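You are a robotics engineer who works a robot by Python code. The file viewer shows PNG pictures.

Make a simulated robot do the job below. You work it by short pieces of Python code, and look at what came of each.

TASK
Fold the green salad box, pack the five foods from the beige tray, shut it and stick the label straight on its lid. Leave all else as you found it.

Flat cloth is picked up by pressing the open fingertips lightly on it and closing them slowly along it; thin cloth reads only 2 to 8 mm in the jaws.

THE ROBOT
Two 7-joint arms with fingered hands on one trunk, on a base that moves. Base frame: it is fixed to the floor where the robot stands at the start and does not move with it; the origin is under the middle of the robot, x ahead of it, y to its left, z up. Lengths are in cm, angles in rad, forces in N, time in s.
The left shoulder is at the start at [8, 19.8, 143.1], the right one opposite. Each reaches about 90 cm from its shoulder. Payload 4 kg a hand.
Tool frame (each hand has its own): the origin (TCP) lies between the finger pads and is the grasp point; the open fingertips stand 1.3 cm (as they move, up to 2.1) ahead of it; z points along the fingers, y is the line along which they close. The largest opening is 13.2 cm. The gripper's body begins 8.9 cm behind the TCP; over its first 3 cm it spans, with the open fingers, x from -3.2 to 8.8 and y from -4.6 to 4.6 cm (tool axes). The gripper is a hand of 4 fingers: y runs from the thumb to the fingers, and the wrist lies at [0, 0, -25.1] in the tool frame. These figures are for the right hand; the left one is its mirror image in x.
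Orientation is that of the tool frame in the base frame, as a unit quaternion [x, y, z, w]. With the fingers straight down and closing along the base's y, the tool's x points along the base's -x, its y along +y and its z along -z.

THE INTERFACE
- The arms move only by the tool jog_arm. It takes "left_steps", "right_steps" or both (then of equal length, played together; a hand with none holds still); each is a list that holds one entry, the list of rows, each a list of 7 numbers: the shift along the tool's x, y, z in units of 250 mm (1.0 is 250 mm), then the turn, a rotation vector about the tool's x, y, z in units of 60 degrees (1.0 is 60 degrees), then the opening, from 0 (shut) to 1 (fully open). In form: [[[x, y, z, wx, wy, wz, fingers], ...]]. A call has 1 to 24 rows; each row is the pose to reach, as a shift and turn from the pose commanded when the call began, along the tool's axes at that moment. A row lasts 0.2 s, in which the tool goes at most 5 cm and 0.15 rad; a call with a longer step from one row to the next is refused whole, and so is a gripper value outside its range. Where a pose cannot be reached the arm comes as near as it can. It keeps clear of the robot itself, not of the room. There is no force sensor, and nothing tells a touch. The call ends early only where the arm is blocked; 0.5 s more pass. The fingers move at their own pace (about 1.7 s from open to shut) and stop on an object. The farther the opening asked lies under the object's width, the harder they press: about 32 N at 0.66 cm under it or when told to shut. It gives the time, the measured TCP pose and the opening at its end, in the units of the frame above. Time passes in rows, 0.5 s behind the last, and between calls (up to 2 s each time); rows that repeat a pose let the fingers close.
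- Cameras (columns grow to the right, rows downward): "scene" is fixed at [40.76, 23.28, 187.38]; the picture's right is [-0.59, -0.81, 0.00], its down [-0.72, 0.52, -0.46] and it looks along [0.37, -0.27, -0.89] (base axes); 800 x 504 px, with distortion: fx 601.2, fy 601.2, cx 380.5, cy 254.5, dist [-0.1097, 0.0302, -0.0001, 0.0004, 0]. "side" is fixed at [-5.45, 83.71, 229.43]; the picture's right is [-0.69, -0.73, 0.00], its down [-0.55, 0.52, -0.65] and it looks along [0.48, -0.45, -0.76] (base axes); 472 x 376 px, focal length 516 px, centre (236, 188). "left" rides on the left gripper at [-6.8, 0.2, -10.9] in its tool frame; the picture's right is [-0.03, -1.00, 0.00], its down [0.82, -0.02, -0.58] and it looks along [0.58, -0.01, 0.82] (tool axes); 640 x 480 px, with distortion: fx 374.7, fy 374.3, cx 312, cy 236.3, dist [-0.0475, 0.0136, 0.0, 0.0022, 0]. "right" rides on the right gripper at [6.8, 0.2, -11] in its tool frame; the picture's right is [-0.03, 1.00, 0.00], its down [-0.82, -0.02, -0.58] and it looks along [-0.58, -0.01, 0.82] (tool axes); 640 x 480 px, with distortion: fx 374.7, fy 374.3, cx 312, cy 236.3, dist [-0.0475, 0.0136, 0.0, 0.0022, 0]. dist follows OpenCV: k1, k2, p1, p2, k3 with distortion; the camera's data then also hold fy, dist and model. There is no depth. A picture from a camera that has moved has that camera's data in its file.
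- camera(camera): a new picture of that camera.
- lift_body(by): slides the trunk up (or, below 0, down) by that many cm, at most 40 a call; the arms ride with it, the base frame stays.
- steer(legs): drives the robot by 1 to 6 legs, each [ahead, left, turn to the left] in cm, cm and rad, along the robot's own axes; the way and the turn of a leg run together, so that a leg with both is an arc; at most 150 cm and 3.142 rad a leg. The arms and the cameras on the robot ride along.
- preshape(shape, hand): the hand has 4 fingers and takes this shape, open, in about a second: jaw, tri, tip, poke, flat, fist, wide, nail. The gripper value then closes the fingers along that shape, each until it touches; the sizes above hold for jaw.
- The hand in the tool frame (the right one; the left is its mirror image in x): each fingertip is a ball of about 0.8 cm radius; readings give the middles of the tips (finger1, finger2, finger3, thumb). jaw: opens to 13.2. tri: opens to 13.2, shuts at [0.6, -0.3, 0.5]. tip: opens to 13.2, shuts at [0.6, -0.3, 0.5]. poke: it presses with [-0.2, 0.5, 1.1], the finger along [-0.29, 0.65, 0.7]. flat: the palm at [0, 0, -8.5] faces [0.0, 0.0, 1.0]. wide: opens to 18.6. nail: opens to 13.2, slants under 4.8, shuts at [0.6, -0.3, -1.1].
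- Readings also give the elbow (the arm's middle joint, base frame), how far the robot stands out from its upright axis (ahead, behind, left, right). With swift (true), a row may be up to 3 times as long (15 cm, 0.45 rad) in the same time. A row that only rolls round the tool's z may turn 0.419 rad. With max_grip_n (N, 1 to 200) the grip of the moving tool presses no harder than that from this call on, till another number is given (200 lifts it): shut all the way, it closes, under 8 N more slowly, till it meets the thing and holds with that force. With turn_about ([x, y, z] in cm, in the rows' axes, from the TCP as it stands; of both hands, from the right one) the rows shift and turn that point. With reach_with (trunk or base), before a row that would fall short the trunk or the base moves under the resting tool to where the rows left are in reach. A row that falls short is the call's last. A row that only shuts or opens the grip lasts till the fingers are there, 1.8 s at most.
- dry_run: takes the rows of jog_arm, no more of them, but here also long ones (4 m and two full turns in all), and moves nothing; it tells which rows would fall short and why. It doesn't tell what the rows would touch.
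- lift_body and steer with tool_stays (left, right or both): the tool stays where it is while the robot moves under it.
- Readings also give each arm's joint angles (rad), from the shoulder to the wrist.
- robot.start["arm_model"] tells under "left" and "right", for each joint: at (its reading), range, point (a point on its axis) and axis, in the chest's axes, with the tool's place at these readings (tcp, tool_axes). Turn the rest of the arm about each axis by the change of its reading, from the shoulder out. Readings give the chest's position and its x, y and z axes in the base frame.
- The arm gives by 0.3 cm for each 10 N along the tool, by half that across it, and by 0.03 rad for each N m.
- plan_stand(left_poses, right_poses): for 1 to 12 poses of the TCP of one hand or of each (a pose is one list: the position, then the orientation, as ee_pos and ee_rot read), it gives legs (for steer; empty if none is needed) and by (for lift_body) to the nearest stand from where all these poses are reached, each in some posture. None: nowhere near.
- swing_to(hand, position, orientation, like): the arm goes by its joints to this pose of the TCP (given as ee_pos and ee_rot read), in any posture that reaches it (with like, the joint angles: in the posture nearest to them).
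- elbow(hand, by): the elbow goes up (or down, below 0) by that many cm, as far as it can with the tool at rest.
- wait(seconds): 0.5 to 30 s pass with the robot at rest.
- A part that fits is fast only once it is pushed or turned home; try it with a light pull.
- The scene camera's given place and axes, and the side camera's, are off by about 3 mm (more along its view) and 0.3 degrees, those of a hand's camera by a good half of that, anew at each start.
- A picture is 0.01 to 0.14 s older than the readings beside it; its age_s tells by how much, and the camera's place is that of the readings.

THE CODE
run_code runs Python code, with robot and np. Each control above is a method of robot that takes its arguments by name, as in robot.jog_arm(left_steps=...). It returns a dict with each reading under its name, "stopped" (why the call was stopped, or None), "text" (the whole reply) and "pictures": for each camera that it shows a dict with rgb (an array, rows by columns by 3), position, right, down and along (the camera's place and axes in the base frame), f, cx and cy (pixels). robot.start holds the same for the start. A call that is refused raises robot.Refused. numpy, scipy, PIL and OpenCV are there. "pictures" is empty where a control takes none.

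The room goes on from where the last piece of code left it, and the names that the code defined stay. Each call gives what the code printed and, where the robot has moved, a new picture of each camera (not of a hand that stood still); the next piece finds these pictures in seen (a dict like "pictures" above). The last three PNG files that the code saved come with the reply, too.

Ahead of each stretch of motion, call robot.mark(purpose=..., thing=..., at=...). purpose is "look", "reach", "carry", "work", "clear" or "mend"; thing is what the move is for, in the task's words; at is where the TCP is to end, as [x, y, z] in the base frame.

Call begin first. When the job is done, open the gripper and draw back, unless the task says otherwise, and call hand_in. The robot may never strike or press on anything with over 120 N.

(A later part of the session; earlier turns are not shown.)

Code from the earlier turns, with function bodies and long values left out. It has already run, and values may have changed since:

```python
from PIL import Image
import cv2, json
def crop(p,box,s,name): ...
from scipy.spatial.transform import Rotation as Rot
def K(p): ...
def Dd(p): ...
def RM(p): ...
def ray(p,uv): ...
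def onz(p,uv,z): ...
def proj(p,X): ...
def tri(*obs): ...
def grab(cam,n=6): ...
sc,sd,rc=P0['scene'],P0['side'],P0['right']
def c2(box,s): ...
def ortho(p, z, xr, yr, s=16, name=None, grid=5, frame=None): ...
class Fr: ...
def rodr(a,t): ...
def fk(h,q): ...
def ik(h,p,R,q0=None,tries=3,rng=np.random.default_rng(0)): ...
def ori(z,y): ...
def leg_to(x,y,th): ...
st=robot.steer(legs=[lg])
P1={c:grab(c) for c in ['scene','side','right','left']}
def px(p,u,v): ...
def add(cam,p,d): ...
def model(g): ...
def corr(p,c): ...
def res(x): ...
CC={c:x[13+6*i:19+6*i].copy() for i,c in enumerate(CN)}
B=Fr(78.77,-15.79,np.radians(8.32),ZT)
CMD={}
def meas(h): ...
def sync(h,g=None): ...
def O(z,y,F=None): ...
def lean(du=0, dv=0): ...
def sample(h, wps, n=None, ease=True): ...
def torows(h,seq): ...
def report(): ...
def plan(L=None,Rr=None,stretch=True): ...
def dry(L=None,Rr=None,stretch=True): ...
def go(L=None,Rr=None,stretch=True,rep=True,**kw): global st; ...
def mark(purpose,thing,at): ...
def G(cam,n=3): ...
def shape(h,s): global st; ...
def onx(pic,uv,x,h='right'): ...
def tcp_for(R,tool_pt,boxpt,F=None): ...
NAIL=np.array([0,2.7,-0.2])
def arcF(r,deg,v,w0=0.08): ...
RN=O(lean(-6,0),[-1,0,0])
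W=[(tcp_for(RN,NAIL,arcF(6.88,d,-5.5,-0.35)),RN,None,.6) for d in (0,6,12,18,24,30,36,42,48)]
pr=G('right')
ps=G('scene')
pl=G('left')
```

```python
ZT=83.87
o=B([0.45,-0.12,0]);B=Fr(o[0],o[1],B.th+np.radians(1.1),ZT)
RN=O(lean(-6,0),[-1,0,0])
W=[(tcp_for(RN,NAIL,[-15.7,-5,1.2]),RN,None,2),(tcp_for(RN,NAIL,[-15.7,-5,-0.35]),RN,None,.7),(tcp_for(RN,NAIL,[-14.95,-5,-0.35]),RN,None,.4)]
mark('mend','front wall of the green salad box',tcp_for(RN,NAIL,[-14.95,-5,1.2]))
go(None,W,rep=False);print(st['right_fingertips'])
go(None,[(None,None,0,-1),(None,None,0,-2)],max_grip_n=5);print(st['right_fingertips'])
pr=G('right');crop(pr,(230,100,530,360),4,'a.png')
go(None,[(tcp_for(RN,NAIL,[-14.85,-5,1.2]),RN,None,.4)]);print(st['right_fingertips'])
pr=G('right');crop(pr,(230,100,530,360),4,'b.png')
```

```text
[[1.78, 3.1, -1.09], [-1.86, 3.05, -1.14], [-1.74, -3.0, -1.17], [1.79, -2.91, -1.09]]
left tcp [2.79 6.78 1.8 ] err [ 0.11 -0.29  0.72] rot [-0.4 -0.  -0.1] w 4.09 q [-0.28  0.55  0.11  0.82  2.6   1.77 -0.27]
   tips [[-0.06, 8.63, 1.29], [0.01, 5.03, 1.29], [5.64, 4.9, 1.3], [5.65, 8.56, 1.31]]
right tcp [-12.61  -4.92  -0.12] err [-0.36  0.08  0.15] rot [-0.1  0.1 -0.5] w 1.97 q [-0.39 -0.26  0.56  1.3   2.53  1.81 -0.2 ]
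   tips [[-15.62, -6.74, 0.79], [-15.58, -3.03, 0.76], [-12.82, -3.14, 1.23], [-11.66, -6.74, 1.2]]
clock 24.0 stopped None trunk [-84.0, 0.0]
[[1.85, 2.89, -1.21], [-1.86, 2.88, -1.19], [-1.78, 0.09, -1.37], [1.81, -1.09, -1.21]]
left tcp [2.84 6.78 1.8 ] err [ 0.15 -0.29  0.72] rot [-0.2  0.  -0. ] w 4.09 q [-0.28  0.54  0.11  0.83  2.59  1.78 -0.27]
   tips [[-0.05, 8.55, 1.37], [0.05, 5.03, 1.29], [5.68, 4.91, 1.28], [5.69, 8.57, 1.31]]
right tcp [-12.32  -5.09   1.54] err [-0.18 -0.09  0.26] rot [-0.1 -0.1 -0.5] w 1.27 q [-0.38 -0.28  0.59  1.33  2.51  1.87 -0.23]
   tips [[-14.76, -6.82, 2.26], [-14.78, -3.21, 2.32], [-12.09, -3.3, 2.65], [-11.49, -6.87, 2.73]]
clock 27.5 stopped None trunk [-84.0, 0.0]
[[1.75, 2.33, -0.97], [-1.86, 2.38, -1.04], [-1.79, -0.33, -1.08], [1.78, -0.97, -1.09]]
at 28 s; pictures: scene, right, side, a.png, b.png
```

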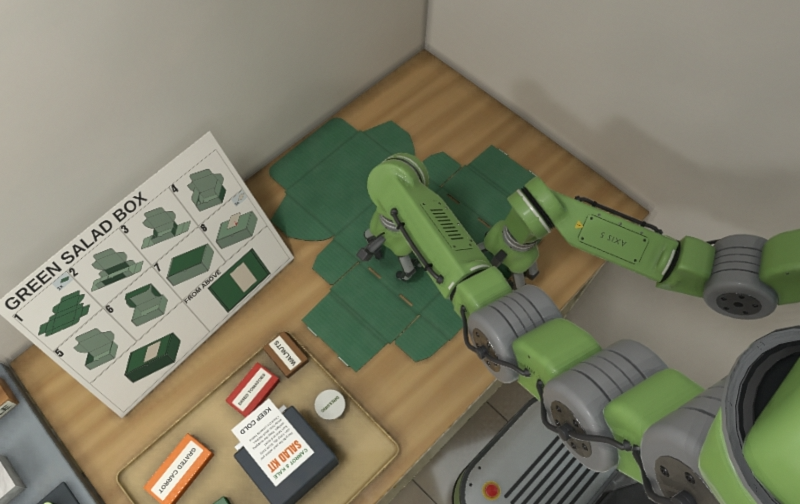

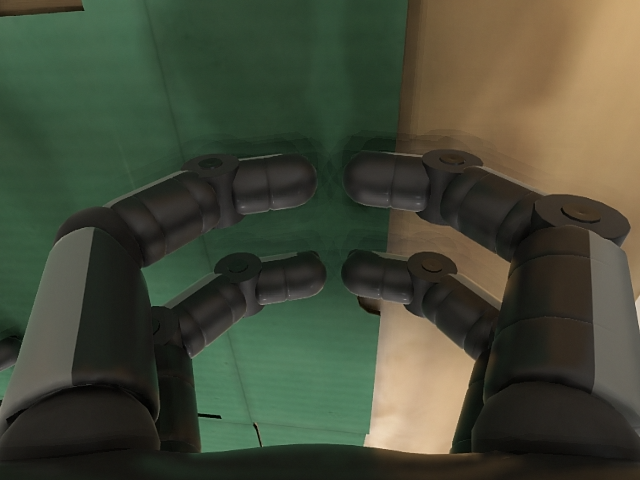

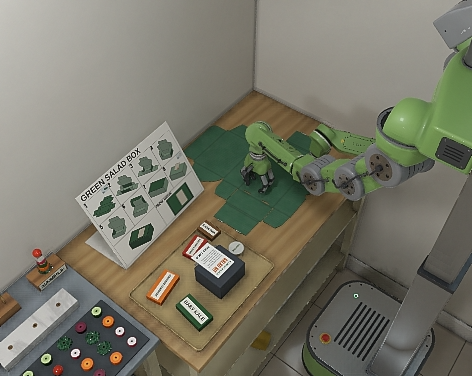

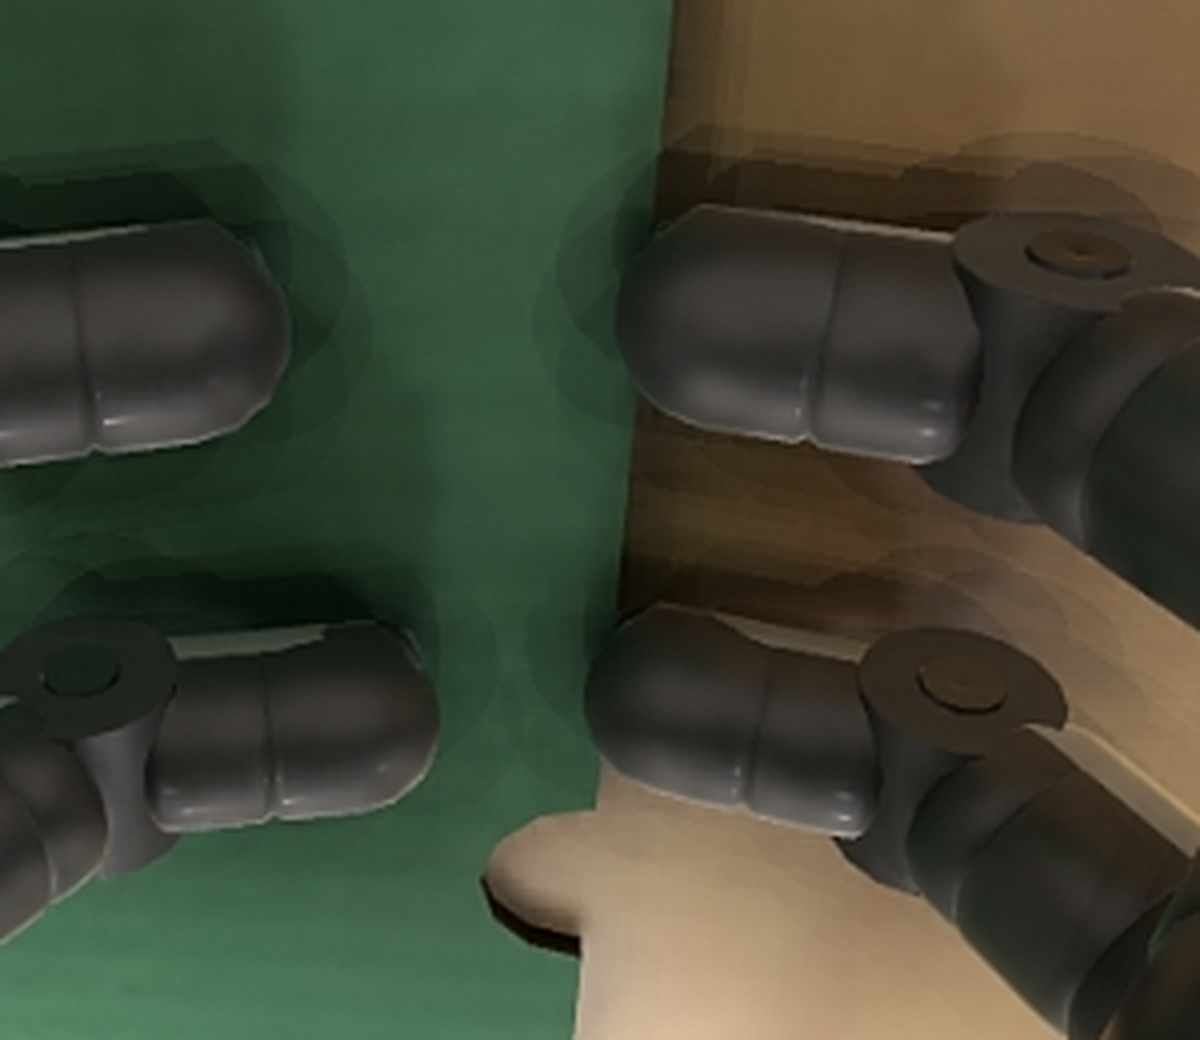

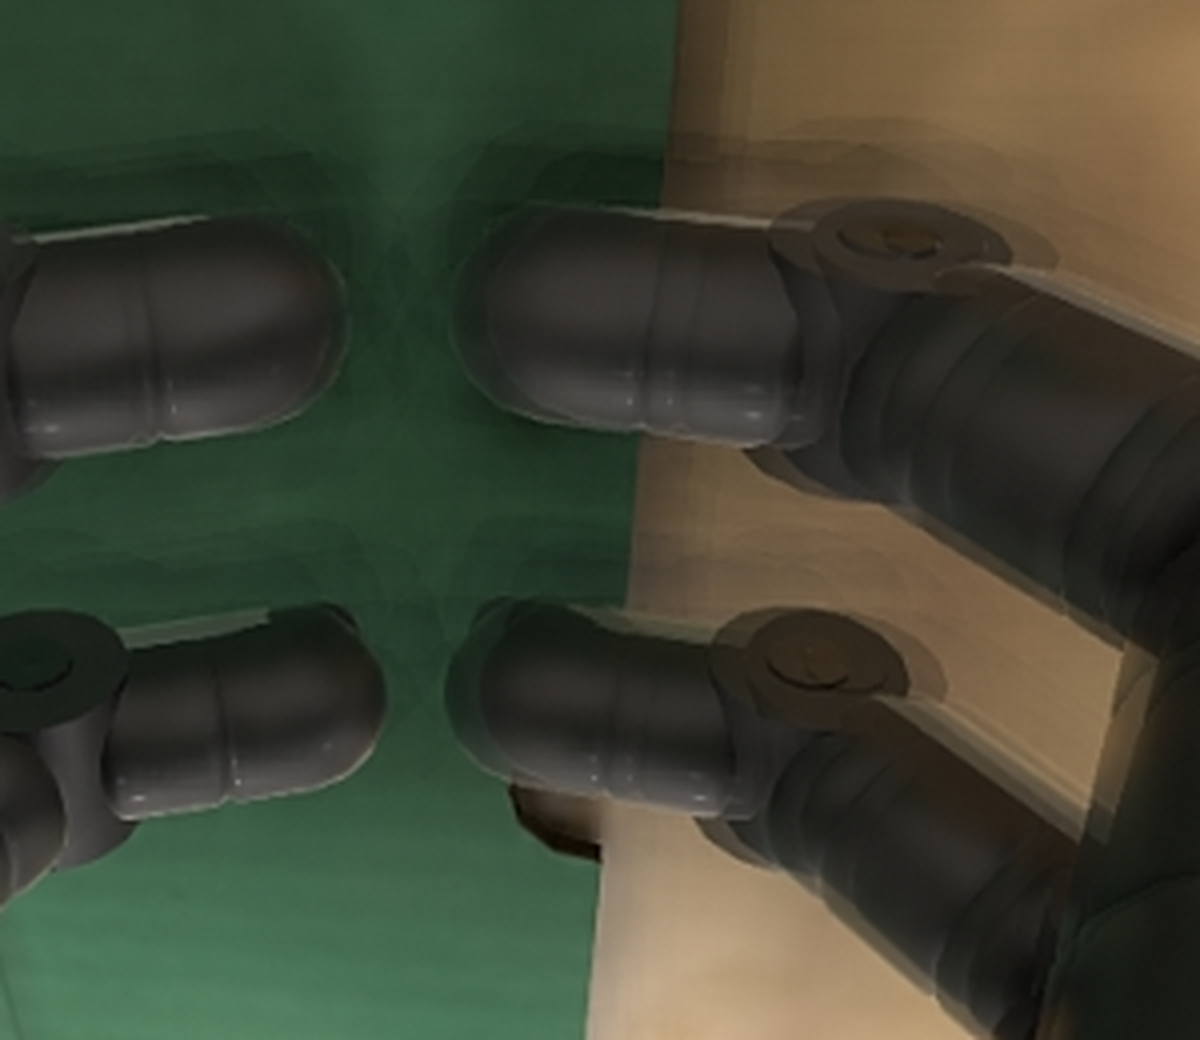

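```python
ps=G('scene');pl=G('left')
T=Fr(78.77,-15.79,np.radians(8.32),ZT)   # table-aligned frame
a=ortho(corr(sc,CC['scene']),0.0,(-32,12),(-44,44),14,'a.png',grid=2,frame=T)
b=ortho(corr(P1['left'],CC['left']),0.0,(-30,-10),(-8,34),24,'b.png',grid=2,frame=T)
def onxh(pic,uv,x,h):
    cp={'left':[-6.8,.2,-10.9],'right':[6.8,.2,-11]}[h]
    M={'left':[[-0.026,-1,0],[.816,-.021,-.578],[.578,-.015,.816]],'right':[[-.026,1,0],[-.817,-.021,-.576],[-.576,-.015,.817]]}[h]
    q=dict(pic);q['position']=np.array(cp);q['right'],q['down'],q['along']=np.array(M);q=corr(q,CC[h])
    d=ray(q,uv);return q['position']+d*(x-q['position'][0])/d[0]
print('jaw4',[onxh(pl,uv,x,'left') for uv,x in [((160,149),-2.65),((66,208),-2.8),((449,162),-2.65),((180,255),.95),((437,259),.95),((149,323),.8),((488,325),.8),((385,157),-1.8),((232,155),-1.8)]])
print('jaw13',[onxh(rc,uv,x,'right') for uv,x in [((571,156),2.65),((605,219),2.8),((58,168),2.65),((523,264),-.95),((106,271),-.95),((537,155),1.8)]])
print('nail0',[onxh(rc,uv,x,'right') for uv,x in [((452,160),2.65),((580,213),2.8),((210,162),2.65)]])
print('palm edge',[onxh(rc,uv,x,'right') for uv,x in [((320,444),3.2),((320,444),2.6),((555,425),2.8),((80,420),2.8)]])
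```

```text
jaw4 [array([-2.65 ,  4.325, -0.911]), array([-2.8  ,  5.058, -4.379]), array([-2.65 , -3.64 , -1.327]), array([ 0.95 ,  4.331, -1.115]), array([ 0.95 , -4.184, -1.03 ]), array([ 0.8  ,  4.246, -4.178]), array([ 0.8  , -4.721, -4.02 ]), array([-1.8  , -2.363,  0.882]), array([-1.8  ,  2.677,  0.741])]
jaw13 [array([ 2.65 ,  7.227, -1.637]), array([ 2.8  ,  5.899, -5.055]), array([ 2.65 , -7.111, -1.593]), array([-0.95 ,  6.83 , -1.913]), array([-0.95 , -6.827, -1.856]), array([1.8  , 7.57 , 0.424])]
nail0 [array([ 2.65 ,  3.884, -1.774]), array([ 2.8  ,  5.536, -4.815]), array([ 2.65 , -2.74 , -1.523])]
palm edge [array([ 3.2  ,  0.184, -9.452]), array([ 2.6  ,  0.182, -9.166]), array([ 2.8  ,  2.744, -9.116]), array([ 2.8  , -2.556, -8.995])]
at 28 s; pictures: a.png, b.png
```

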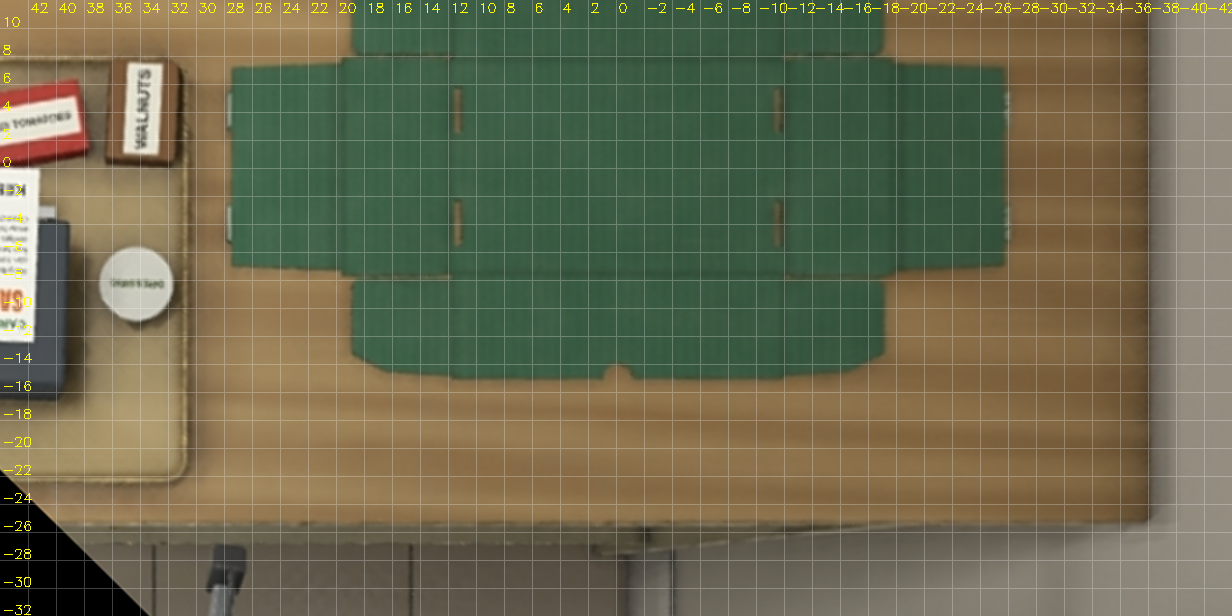

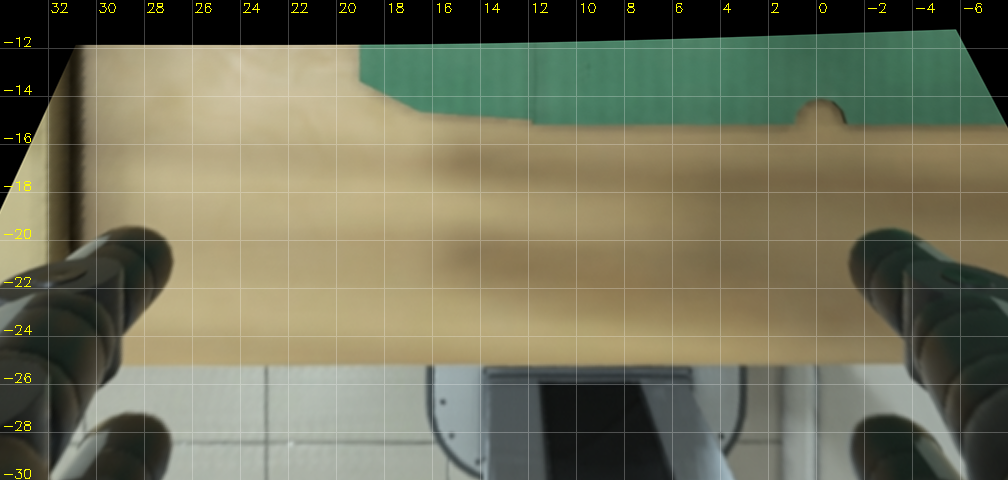

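```python
HU,HV,HH=7.55,12.0,7.55
def mir(P,su=1,sv=1): return [(su*a,sv*b) for a,b in P]
PAN={'base':(None,None,None,[(-HU,-HV),(-HU,HV),(HU,HV),(HU,-HV)]),
'front':('base',(-HU,0),(0,1),[(-HU,-11.8),(-15.12,-11.8),(-15.12,-1.05),(-14.1,0),(-15.12,1.05),(-15.12,11.8),(-HU,11.8)]),
'back':('base',(HU,0),(0,-1),[(HU,-11.8),(15.05,-11.8),(15.05,11.8),(HU,11.8)]),
'lid':('back',(15.05,0),(0,-1),[(15.05,-11.1),(29.95,-11.1),(29.95,11.1),(15.05,11.1)]),
'tuck':('lid',(29.95,0),(0,-1),[(29.95,-10.5),(35,-10.5),(36.3,-9.9),(36.8,-8.6),(36.8,8.6),(36.3,9.9),(35,10.5),(29.95,10.5)])}
ear=[(7.9,11.8),(7.9,18.6),(8.3,18.95),(13.3,18.95),(14.6,16.5),(14.9,11.8)]
for s,n in((1,'L'),(-1,'R')):
    PAN['earF'+n]=('front',(0,11.8*s),(s,0),mir(ear,-1,s));PAN['earB'+n]=('back',(0,11.8*s),(s,0),mir(ear,1,s))
    PAN['dust'+n]=('lid',(0,11.1*s),(s,0),mir([(15.3,11.1),(16,13.3),(17.3,14.7),(19.5,16.3),(22,17.55),(27,17.55),(29.3,11.1)],1,s))
    PAN['out'+n]=('base',(0,HV*s),(s,0),mir([(-7.7,HV),(-7.7,19.55),(7.7,19.55),(7.7,HV)],1,s))
    PAN['top'+n]=('out'+n,(0,19.55*s),(s,0),mir([(-7.3,19.55),(-7.3,20.2),(7.3,20.2),(7.3,19.55)],1,s))
    PAN['in'+n]=('top'+n,(0,20.2*s),(s,0),mir([(-7.3,20.2),(-7.0,27.45),(-5.4,27.45),(-5.3,27.75),(-2.8,27.75),(-2.7,27.45),(2.7,27.45),(2.8,27.75),(5.3,27.75),(5.4,27.45),(7.0,27.45),(7.3,20.2)],1,s))
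def xf(name,A):
    par,pt,ax,_=PAN[name]
    if par is None:
        R=rodr([0,-1,0],np.radians(A.get('tilt',0)));p=np.array([A.get('piv',-3.),0,0]);return R,p-R@p+R@np.array([0,0,.1])
    R0,t0=xf(par,A);R=rodr([*ax,0],np.radians(A.get(name,0)));p=np.array([*pt,0.])
    return R0@R,R0@(p-R@p)+t0
def poly(name,A):
    R,t=xf(name,A);return np.c_[np.array(PAN[name][3]),np.zeros(len(PAN[name][3]))]@R.T+t
def pdist(name,A,X):
    R,t=xf(name,A);L=(X-t)@R;P=np.array(PAN[name][3],float);Q=np.roll(P,-1,0);E=Q-P
    D=L[:,None,:2]-P[None];s=np.clip((D*E).sum(2)/(E*E).sum(1),0,1);d=np.linalg.norm(D-s[...,None]*E,axis=2).min(1)
    x,y=L[:,0:1],L[:,1:2]
    ins=(((P[:,1]>y)!=(Q[:,1]>y))&(x<E[:,0]*(y-P[:,1])/np.where(E[:,1]==0,1e-9,E[:,1])+P[:,0])).sum(1)%2==1
    d[ins]=0;return np.hypot(d,L[:,2])-.1,L[:,2]
def fingerj(g):
    f=lambda a:np.interp(g,[0,4,13.2],a)
    return np.array([[3.1,-9.5],[f([3.9,4.7,5.9]),f([-4.1,-4.25,-4.9])],[f([2.5,4.15,7.05]),f([-.95,-1.1,-1.7])],[g/2+.8,.5]])
def hand(h,p,R,g,F=None):
    J=fingerj(g);rad=[1.15,1.05,.9,.8];S_=[];lab=[];m=1 if h=='right' else -1
    for sy in(1,-1):
        for sx in(1,-1):
            for i in range(3):
                for s in np.linspace(0,1,6)[(i>0):]:
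                    q=J[i]*(1-s)+J[i+1]*s;S_.append([1.8*sx,sy*q[0],q[1],rad[i]*(1-s)+rad[i+1]*s]);lab.append(('F' if sy>0 else 'T')+'%.1f'%(i+s))
    for x in(-2,0,2):
        for y in(-3.4,-1.7,0,1.7,3.4):
            for z in(-10.1,-12,-13.5): S_.append([x,y,z,1.2]);lab.append('palm')
    for z in(-16,-19,-22): S_.append([0,0,z,4.2]);lab.append('wrist')
    S_.append([0,0,-25.1,6]);lab.append('wrist')
    for x,z in((7.4,-11.8),(6.4,-13.8),(5,-15.5)): S_.append([m*x,.2,z,1.6]);lab.append('cam')
    S_=np.array(S_);return (F or B).inv(S_[:,:3]@R.T+p),S_[:,3],lab
def clear(h,p,R,g,A,names=None,F=None,thr=1.5):
    X,r,lab=hand(h,p,R,g,F);o={}
    for n in names or PAN:
        d,_=pdist(n,A,X);d=d-r;i=d.argmin()
        if d[i]<thr:o[n]=(round(float(d[i]),2),lab[i])
    return o
def overlay(pic,A,F=None,name=None,s=2,box=None,names=None):
    im=Image.fromarray(pic['rgb']);box=box or (0,0,im.width,im.height);im=im.crop(box);im=np.array(im.resize((int(im.width*s),int(im.height*s)),Image.LANCZOS))
    for n in names or PAN:
        P=poly(n,A);P=np.concatenate([np.linspace(a,b,12) for a,b in zip(P,np.roll(P,-1,0))]);W_=(F or B)(P)
        Xc=(W_-pic['position'])@RM(pic).T;ok=(Xc[:,2]>1)&(np.hypot(Xc[:,0],Xc[:,1])<1.4*Xc[:,2])
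        uv=(proj(pic,W_)+.5-box[:2])*s
        for i in range(len(uv)-1):
            if ok[i] and ok[i+1]: cv2.line(im,tuple(np.round(uv[i]).astype(int)),tuple(np.round(uv[i+1]).astype(int)),(255,60,255),1)
    if name: Image.fromarray(im).save(name)
    return im
cands=[('left',(19.5,13,3),ori(lean(-15,45),[0,-1,0])),('left',(2.5,13,11),ori(lean(-15,45),[-1,0,0])),('left',(-12,6,0),ori(lean(-30,0),[-1,0,0])),('left',(-4,25,-1),ori(lean(-40,0),[0,-1,0])),
('left',(0,16,14),ori(lean(0,0),[0,-1,0])),('left',(9,17,4),ori(lean(10,40),[0,-1,0])),('left',(-9,17,4),ori(lean(0,0),[0,-1,0])),('right',(-5,-3,2),ori(lean(-30,0),[0,1,0])),('right',(-4,-25,-1),ori(lean(-40,0),[0,1,0])),('right',(0,-16,14),ori(lean(0,0),[0,1,0])),('right',(9,-17,4),ori(lean(10,-30),[0,1,0]))]
for b,dz in((8,0),(12,0),(12,-6)):
    print(b,dz,[float(round(ik(h,np.array([p[0]+32.2+b,p[1]-1.5,ZT+p[2]-143-dz]),R,tries=3)[0],1)) for h,p,R in cands])
```

```text
8 0 [0.0, 4.3, 0.0, 0.0, 0.0, 0.0, 0.0, 0.0, 0.0, 0.0, 0.0]
12 0 [0.1, 4.8, 0.0, 0.2, 0.0, 0.0, 0.0, 0.0, 3.1, 0.0, 0.0]
12 -6 [0.0, 1.6, 0.0, 1.6, 0.0, 0.0, 0.0, 0.0, 0.0, 0.0, 0.0]
at 28 s; pictures: none, as the robot has not moved
```

```python
RH=O(lean(-30,0),[0,1,0]);LOWT=np.array([1.8,0,.5])
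up=tcp_for(RH,LOWT,[-7.5,-5,4.0]);dn=tcp_for(RH,LOWT,[-6.3,-5,0.9])
dry(None,[(up,RH,11),(dn,RH,6)])
mark('reach','green salad box',dn)
go(None,[(CMD['right'][0]+[0,0,2],None,3,2),(up,RH,13.2)],rep=False,max_grip_n=200)
shape('right','jaw')
pL=CMD['left'][0]+[0,0,.35]
go([(pL,None,None)],[(tcp_for(RH,LOWT,[-6.4,-5,2.0]),RH,6),(dn,RH,6,.4)])
```

```text
16 rows: every row is in reach
right fingertips at the last pose, as now bent (base frame): [[72.6, -20.3, 86.3], [75.7, -19.8, 88.1], [76.0, -21.8, 88.1], [73.0, -22.5, 86.3]]
13.2 [[1.76, 7.37, 0.57], [-1.82, 7.38, 0.7], [-1.82, -7.32, 0.47], [1.87, -7.35, 0.63]]
left tcp [2.75 6.83 1.83] err [ 0.07 -0.24  0.4 ] rot [-0.2  0.   0. ] w 4.07 q [-0.28  0.54  0.11  0.83  2.59  1.78 -0.27]
   tips [[0.01, 8.7, 1.37], [-0.05, 5.1, 1.38], [5.6, 4.96, 1.31], [5.61, 8.62, 1.34]]
right tcp [-5.13 -4.91  2.79] err [-0.13  0.09  0.56] rot [-0.1 -0.1  0.1] w 5.68 q [-0.42 -0.24  0.36  1.5   2.55  1.35  1.63]
   tips [[-6.5, -1.64, 1.54], [-3.34, -1.24, 3.2], [-3.33, -8.61, 3.23], [-6.53, -8.57, 1.42]]
clock 34.6 stopped None trunk [-84.0, 0.0]
at 35 s; pictures: scene, right, side
```

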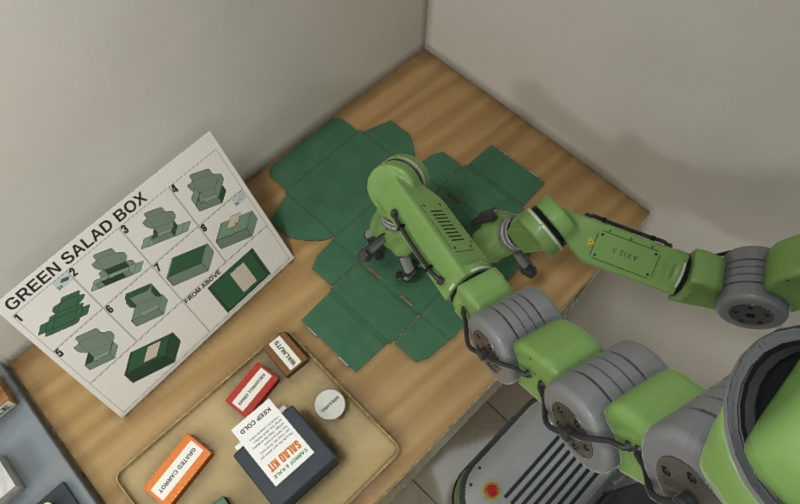

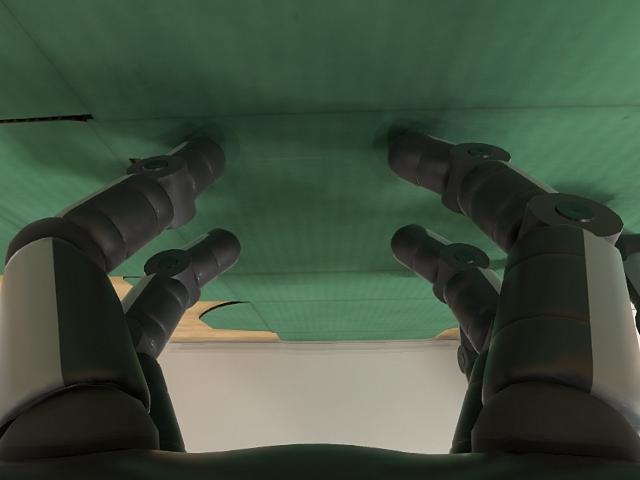

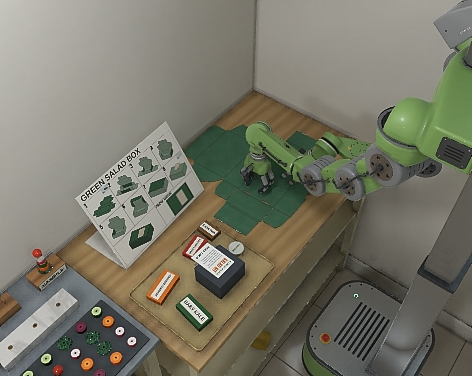

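```python
def steer(leg,**kw):
    global st
    x0,y0,t0=st['robot x, y, heading'];pre={h:meas(h) for h in CMD}
    st=robot.steer(legs=[[float(v) for v in leg]],**kw)
    x1,y1,t1=st['robot x, y, heading'];Rz=Rot.from_euler('z',t1-t0).as_matrix()
    stay=kw.get('tool_stays')
    for h in CMD:
        if stay in(h,'both'): continue
        CMD[h][0]=Rz@(CMD[h][0]-[x0,y0,0])+[x1,y1,0];CMD[h][1]=Rz@CMD[h][1]
    print('base',st['robot x, y, heading'],st['stopped'])
mark('carry','green salad box',CMD['right'][0]+T.d([-22.6,0,0]))
steer([-9,0,0]);report()
ps=G('scene');b=ortho(ps,0.2,(-32,38),(-32,32),16,'b.png',grid=2,frame=T)
```

```text
base [15.23, -23.31, 0.138] None
left tcp [-6.61  7.18  1.54] err [-0.04 -0.13  0.11] rot [-0.2  0.1  0.2] w 2.74 q [-0.28  0.53  0.11  0.83  2.6   1.77 -0.27]
   tips [[-8.31, 9.09, 1.51], [-7.46, 5.36, 1.68], [-5.82, 5.42, 1.66], [-5.27, 8.92, 1.42]]
right tcp [-14.03  -4.69   2.65] err [0.25 0.04 0.42] rot [ 0.2 -0.2  0.2] w 6.11 q [-0.41 -0.24  0.36  1.5   2.56  1.34  1.62]
   tips [[-15.33, -1.08, 1.34], [-12.21, -0.94, 3.04], [-12.19, -8.53, 3.12], [-15.33, -8.67, 1.17]]
clock 36.4 stopped None trunk [-83.9, 0.1]
at 37 s; pictures: scene, right, left, side, b.png
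```

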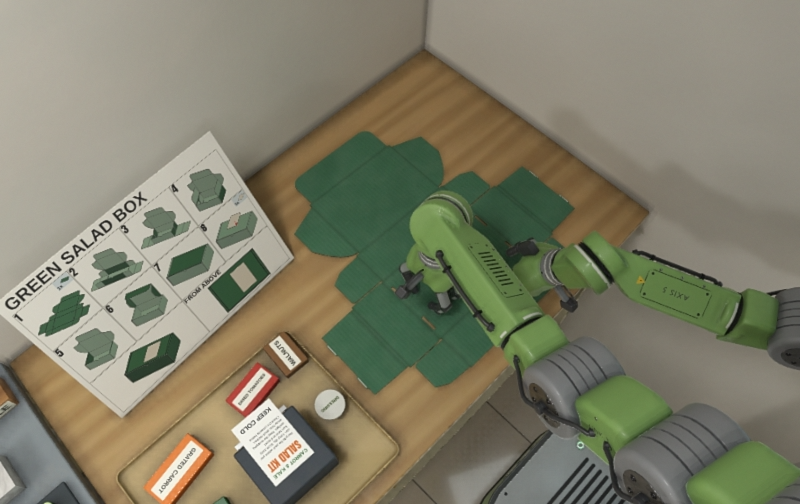

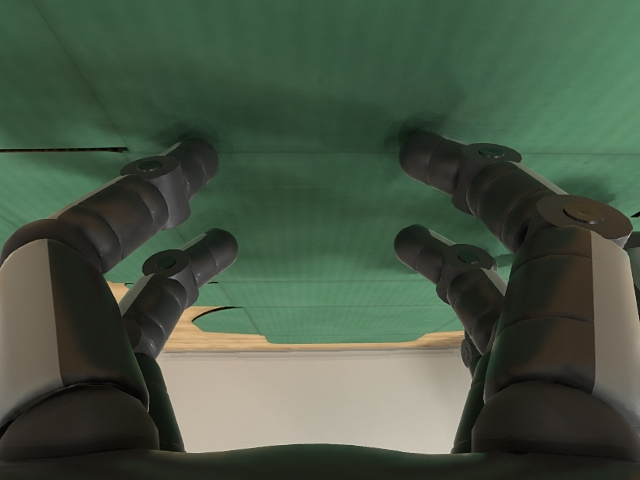

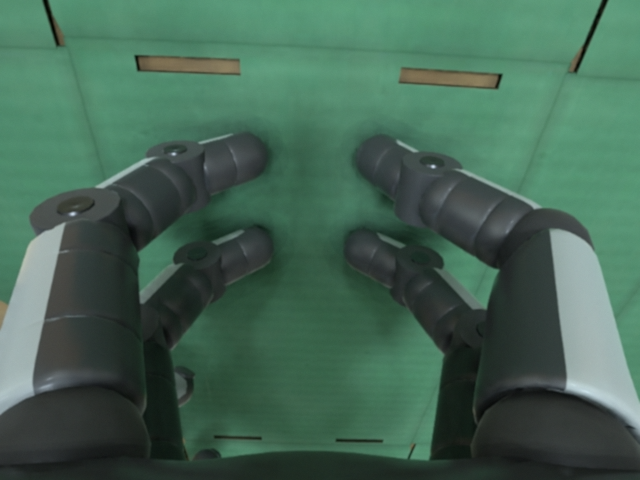

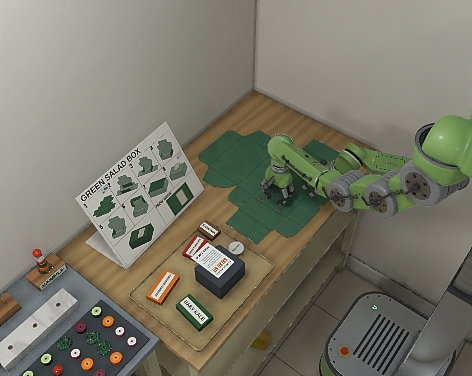

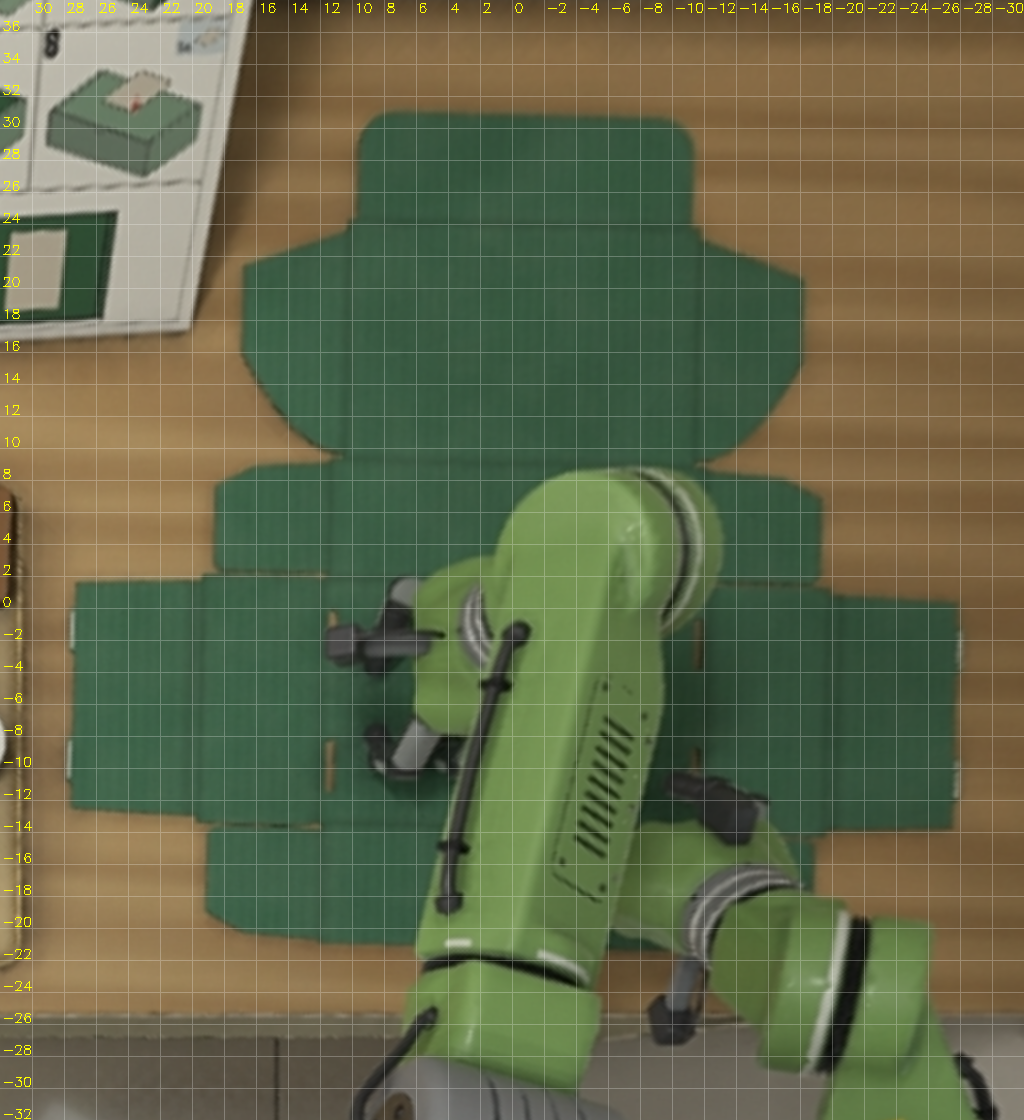

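```python
def sub(F,u,v,deg): o=F([u,v,0]);return Fr(o[0],o[1],F.th+np.radians(deg),ZT)
B=sub(T,-6.1,0,-1.3);B2=sub(T,-22.2,0.5,0)
RL=O([0,0,-1],[-1,0,0]);RH=O(lean(-30,0),[0,1,0],B2)
pl0=CMD['left'][0]
Lw=[(pl0+[0,0,1.3],None,5,1.5),(B([1.3,7.3,2.6]),RL,13.2),(B([1.3,7.3,1.25]),RL,13.2,.5)]
Rw=[(CMD['right'][0]+[0,0,1.5],None,None,1.5),(tcp_for(RH,LOWT,[-6.3,-5.5,2.6],B2),RH,6)]
dry(Lw,Rw)
mark('mend','green salad box',Lw[-1][0])
go(Lw,Rw)
RL2=O([0,0,-1],[-1,0,0],B2)
mark('carry','green salad box',B2([1.3,7.3,1.25]))
go([(B2([1.3,7.3,1.25]),RL2,None,1.6)])
B=B2
ps=G('scene');b=ortho(ps,0.2,(-18,40),(-32,32),16,'b.png',grid=2,frame=B)
```

```text
9 rows: every row is in reach
left fingertips at the last pose, as now bent (base frame): [[70.6, -7.8, 84.8], [71.1, -11.4, 84.8], [75.6, -10.8, 84.8], [75.3, -7.2, 84.8]]
right fingertips at the last pose, as now bent (base frame): [[51.0, -21.2, 87.0], [54.0, -20.5, 88.8], [55.1, -28.0, 88.8], [52.1, -28.6, 87.0]]
left tcp [1.45 7.12 1.62] err [ 0.15 -0.18  0.37] rot [-0.1 -0.2  0.4] w 13.12 q [-0.26  0.64  0.06  0.73  2.63  1.7  -0.26]
   tips [[-5.97, 8.9, 1.07], [-5.93, 5.22, 1.05], [9.09, 5.36, 1.1], [8.71, 9.07, 1.0]]
right tcp [-20.67  -5.51   4.35] err [ 0.3  -0.03  0.42] rot [ 0.  -0.3 -0. ] w 6.01 q [-0.68 -0.61  0.39  1.84  2.39  1.44  1.89]
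   tips [[-22.05, -1.76, 3.03], [-18.94, -1.72, 4.73], [-18.75, -9.31, 4.83], [-21.87, -9.28, 2.96]]
clock 38.9 stopped None trunk [-83.9, 0.1]
left tcp [-14.81   7.32   1.58] err [ 0.16 -0.14  0.33] rot [-0.3 -0.5  0.1] w 13.16 q [-0.37 -0.08  0.35  1.4   2.45  2.05 -0.31]
   tips [[-22.24, 8.86, 0.9], [-22.15, 5.28, 0.99], [-7.43, 5.66, 1.1], [-7.5, 9.39, 1.15]]
right tcp [-20.52  -5.51   4.42] err [ 0.45 -0.03  0.49] rot [ 0.2 -0.1  0.2] w 6.01 q [-0.68 -0.6   0.39  1.84  2.39  1.44  1.88]
   tips [[-21.91, -1.76, 3.12], [-18.8, -1.72, 4.81], [-18.58, -9.3, 4.88], [-21.71, -9.28, 3.02]]
clock 41.6 stopped None trunk [-83.9, 0.1]
at 42 s; pictures: scene, right, left, side, b.png
```

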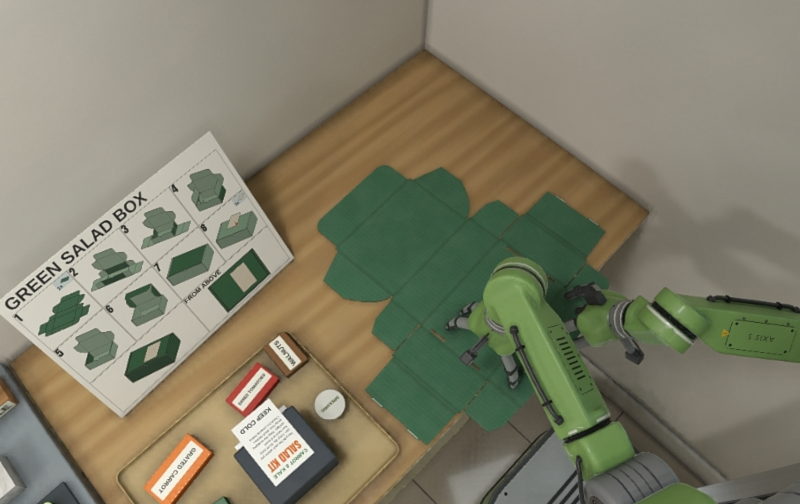

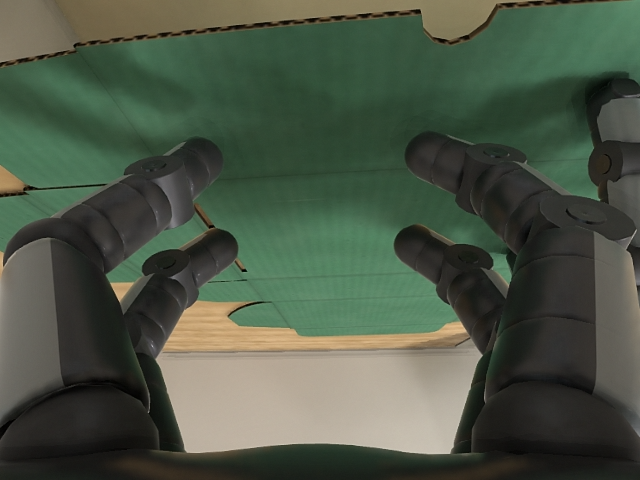

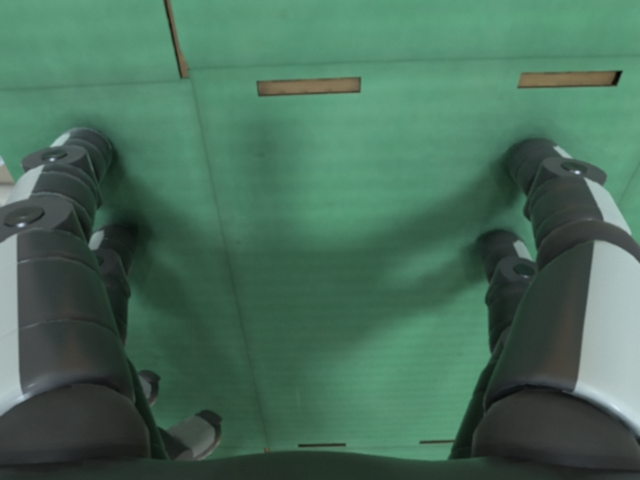

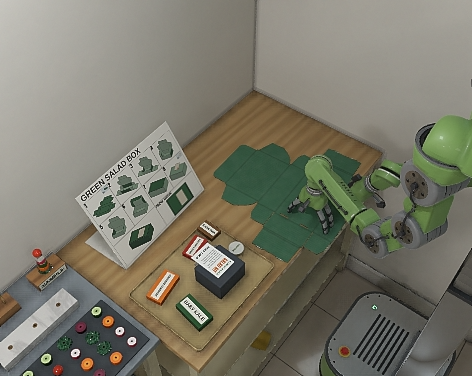

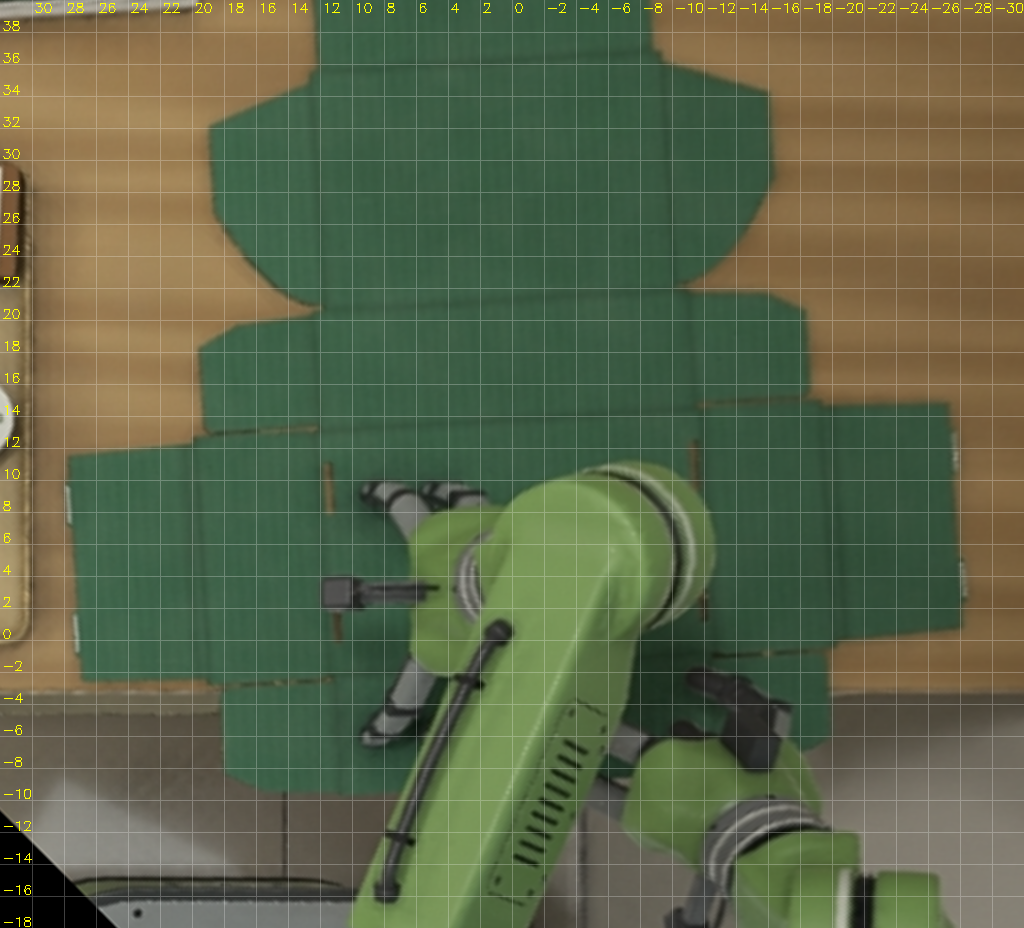

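```python
B=sub(B2,6.12,-0.05,3.5)
sync('right',6.0)
RF=O(lean(-30,0),[-1,0,0]);gF=5.0;TF=np.array([0,gF/2+.8,.5])
def faceF(r,deg,v,off=.95):
    a=np.radians(deg);return np.array([-HU-r*np.cos(a)-off*np.sin(a),v,.1+r*np.sin(a)-off*np.cos(a)])
def contact_angle(h,p,R,g,A,hinge,names,lo,hi,step=1):
    # smallest angle from which the panel is free of the hand, coming from lo
    for a in np.arange(lo,hi,step):
        c=clear(h,p,R,g,{**A,hinge:a},names,thr=0)
        if not c: return a
for d in (-8,0,15,30,45,60,75,90,105,110,120):
    p=tcp_for(RF,TF,faceF(5.3,d,-5))
    a=contact_angle('right',p,RF,gF,{},'front',['front'],d-3,150)
    print(d,a,B.inv(p).round(1),clear('right',p,RF,gF,{'front':a}))
print(clear('left',B([3.5,7,1.7]),O([0,0,-1],[-1,0,0]),2,{'front':120},thr=3))
```

```text
-8 12 [-10.1  -5.    0.5] {'base': (0.72, 'T3.0'), 'front': (0.01, 'F1.2')}
0 15 [-10.2  -5.    1.2] {'base': (1.45, 'T3.0'), 'front': (0.01, 'F1.4')}
15 22 [-10.3  -5.    2.6] {'front': (0.01, 'F1.6')}
30 31 [-10.  -5.   4.] {'front': (0.03, 'F1.8')}
45 45 [-9.4 -5.   5.3] {'front': (0.05, 'F3.0')}
60 60 [-8.4 -5.   6.3] {'front': (0.05, 'F3.0')}
75 75 [-7.2 -5.   7.1] {'front': (0.05, 'F3.0')}
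90 90 [-5.9 -5.   7.5] {'front': (0.05, 'F3.0')}
105 105 [-4.5 -5.   7.5] {'front': (0.05, 'F3.0')}
110 110 [-4.  -5.   7.5] {'front': (0.05, 'F3.0')}
120 120 [-3.1 -5.   7.2] {'front': (0.05, 'F3.0')}
{'base': (0.2, 'F3.0'), 'front': (1.92, 'F1.0'), 'back': (1.43, 'T2.6'), 'outL': (2.48, 'T3.0')}
at 42 s; pictures: none, as the robot has not moved
```

```python
RL=O([0,0,-1],[-1,0,0]);pl0=CMD['left'][0]
Lw=[(pl0+[0,0,1.5],None,12.5,1.5),(B([3.6,7,2.9]),RL,4),(B([3.6,7,1.35]),RL,4,.5)]
pre=tcp_for(RF,TF,[-17.2,-5,-1.3])
Rw=[(B([-15.8,-5,4.6]),RF,gF),(pre,RF,gF,1.5)]
W=[(tcp_for(RF,TF,[-14.3,-5,-1.2]),RF,gF,1.2)]+[(tcp_for(RF,TF,faceF(r,d,-5)),RF,gF,1.1) for r,d in((5.7,5),(5.3,20),(5.3,35),(5.3,50),(5.3,65),(5.3,80),(5.3,95),(5.3,110))]
dry(Lw,Rw+W)
mark('reach','front wall of the green salad box',pre)
go(Lw,Rw)
mark('work','front wall of the green salad box',W[-1][0])
go(None,W)
pr=G('right');ps=G('scene')
overlay(pr,{'front':110},name='a.png',s=1.6);overlay(ps,{'front':110},name='b.png',s=3,box=(300,150,640,470))
```

```text
28 rows: every row is in reach
left fingertips at the last pose, as now bent (base frame): [[57.2, -9.9, 84.7], [58.0, -13.4, 84.8], [72.5, -10.3, 84.8], [71.7, -6.7, 84.8]]
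right fingertips at the last pose, as now bent (base frame): [[57.0, -25.7, 89.0], [56.3, -22.1, 89.0], [62.7, -20.8, 92.9], [63.4, -24.3, 92.9]]
left tcp [3.6  6.9  1.79] err [-0.   -0.1   0.44] rot [-0.1  0.2  0.1] w 3.96 q [-0.3   0.21  0.26  1.13  2.5   1.97 -0.27]
   tips [[0.87, 8.69, 1.37], [0.77, 5.14, 1.32], [6.38, 5.1, 1.25], [6.25, 8.76, 1.27]]
right tcp [-14.9   -4.81   0.53] err [-0.3   0.19 -0.25] rot [-0.  -0.5 -0.1] w 5.08 q [-0.77 -0.71  0.42  1.75  2.41  1.26  0.48]
   tips [[-17.44, -6.62, -1.55], [-17.58, -2.99, -1.54], [-11.86, -2.97, 1.75], [-11.76, -6.64, 1.79]]
clock 45.1 stopped None trunk [-83.9, 0.1]
left tcp [4.02 6.89 1.96] err [ 0.42 -0.11  0.61] rot [-0.2  0.1  0.2] w 4.04 q [-0.3   0.22  0.26  1.13  2.5   1.97 -0.27]
   tips [[1.26, 8.66, 1.39], [0.9, 5.17, 1.45], [6.85, 5.08, 1.34], [6.76, 8.67, 1.52]]
right tcp [-4.29 -5.05  7.3 ] err [-0.27 -0.05 -0.19] rot [-0.2  0.1  0.1] w 5.01 q [-0.5  -0.54  0.58  1.68  2.48  1.48  0.02]
   tips [[-6.58, -6.84, 5.4], [-6.98, -3.32, 5.14], [-1.25, -3.2, 8.48], [-1.14, -6.86, 8.54]]
clock 48.2 stopped None trunk [-83.9, 0.1]
at 48 s; pictures: scene, right, left, side, a.png, b.png
```

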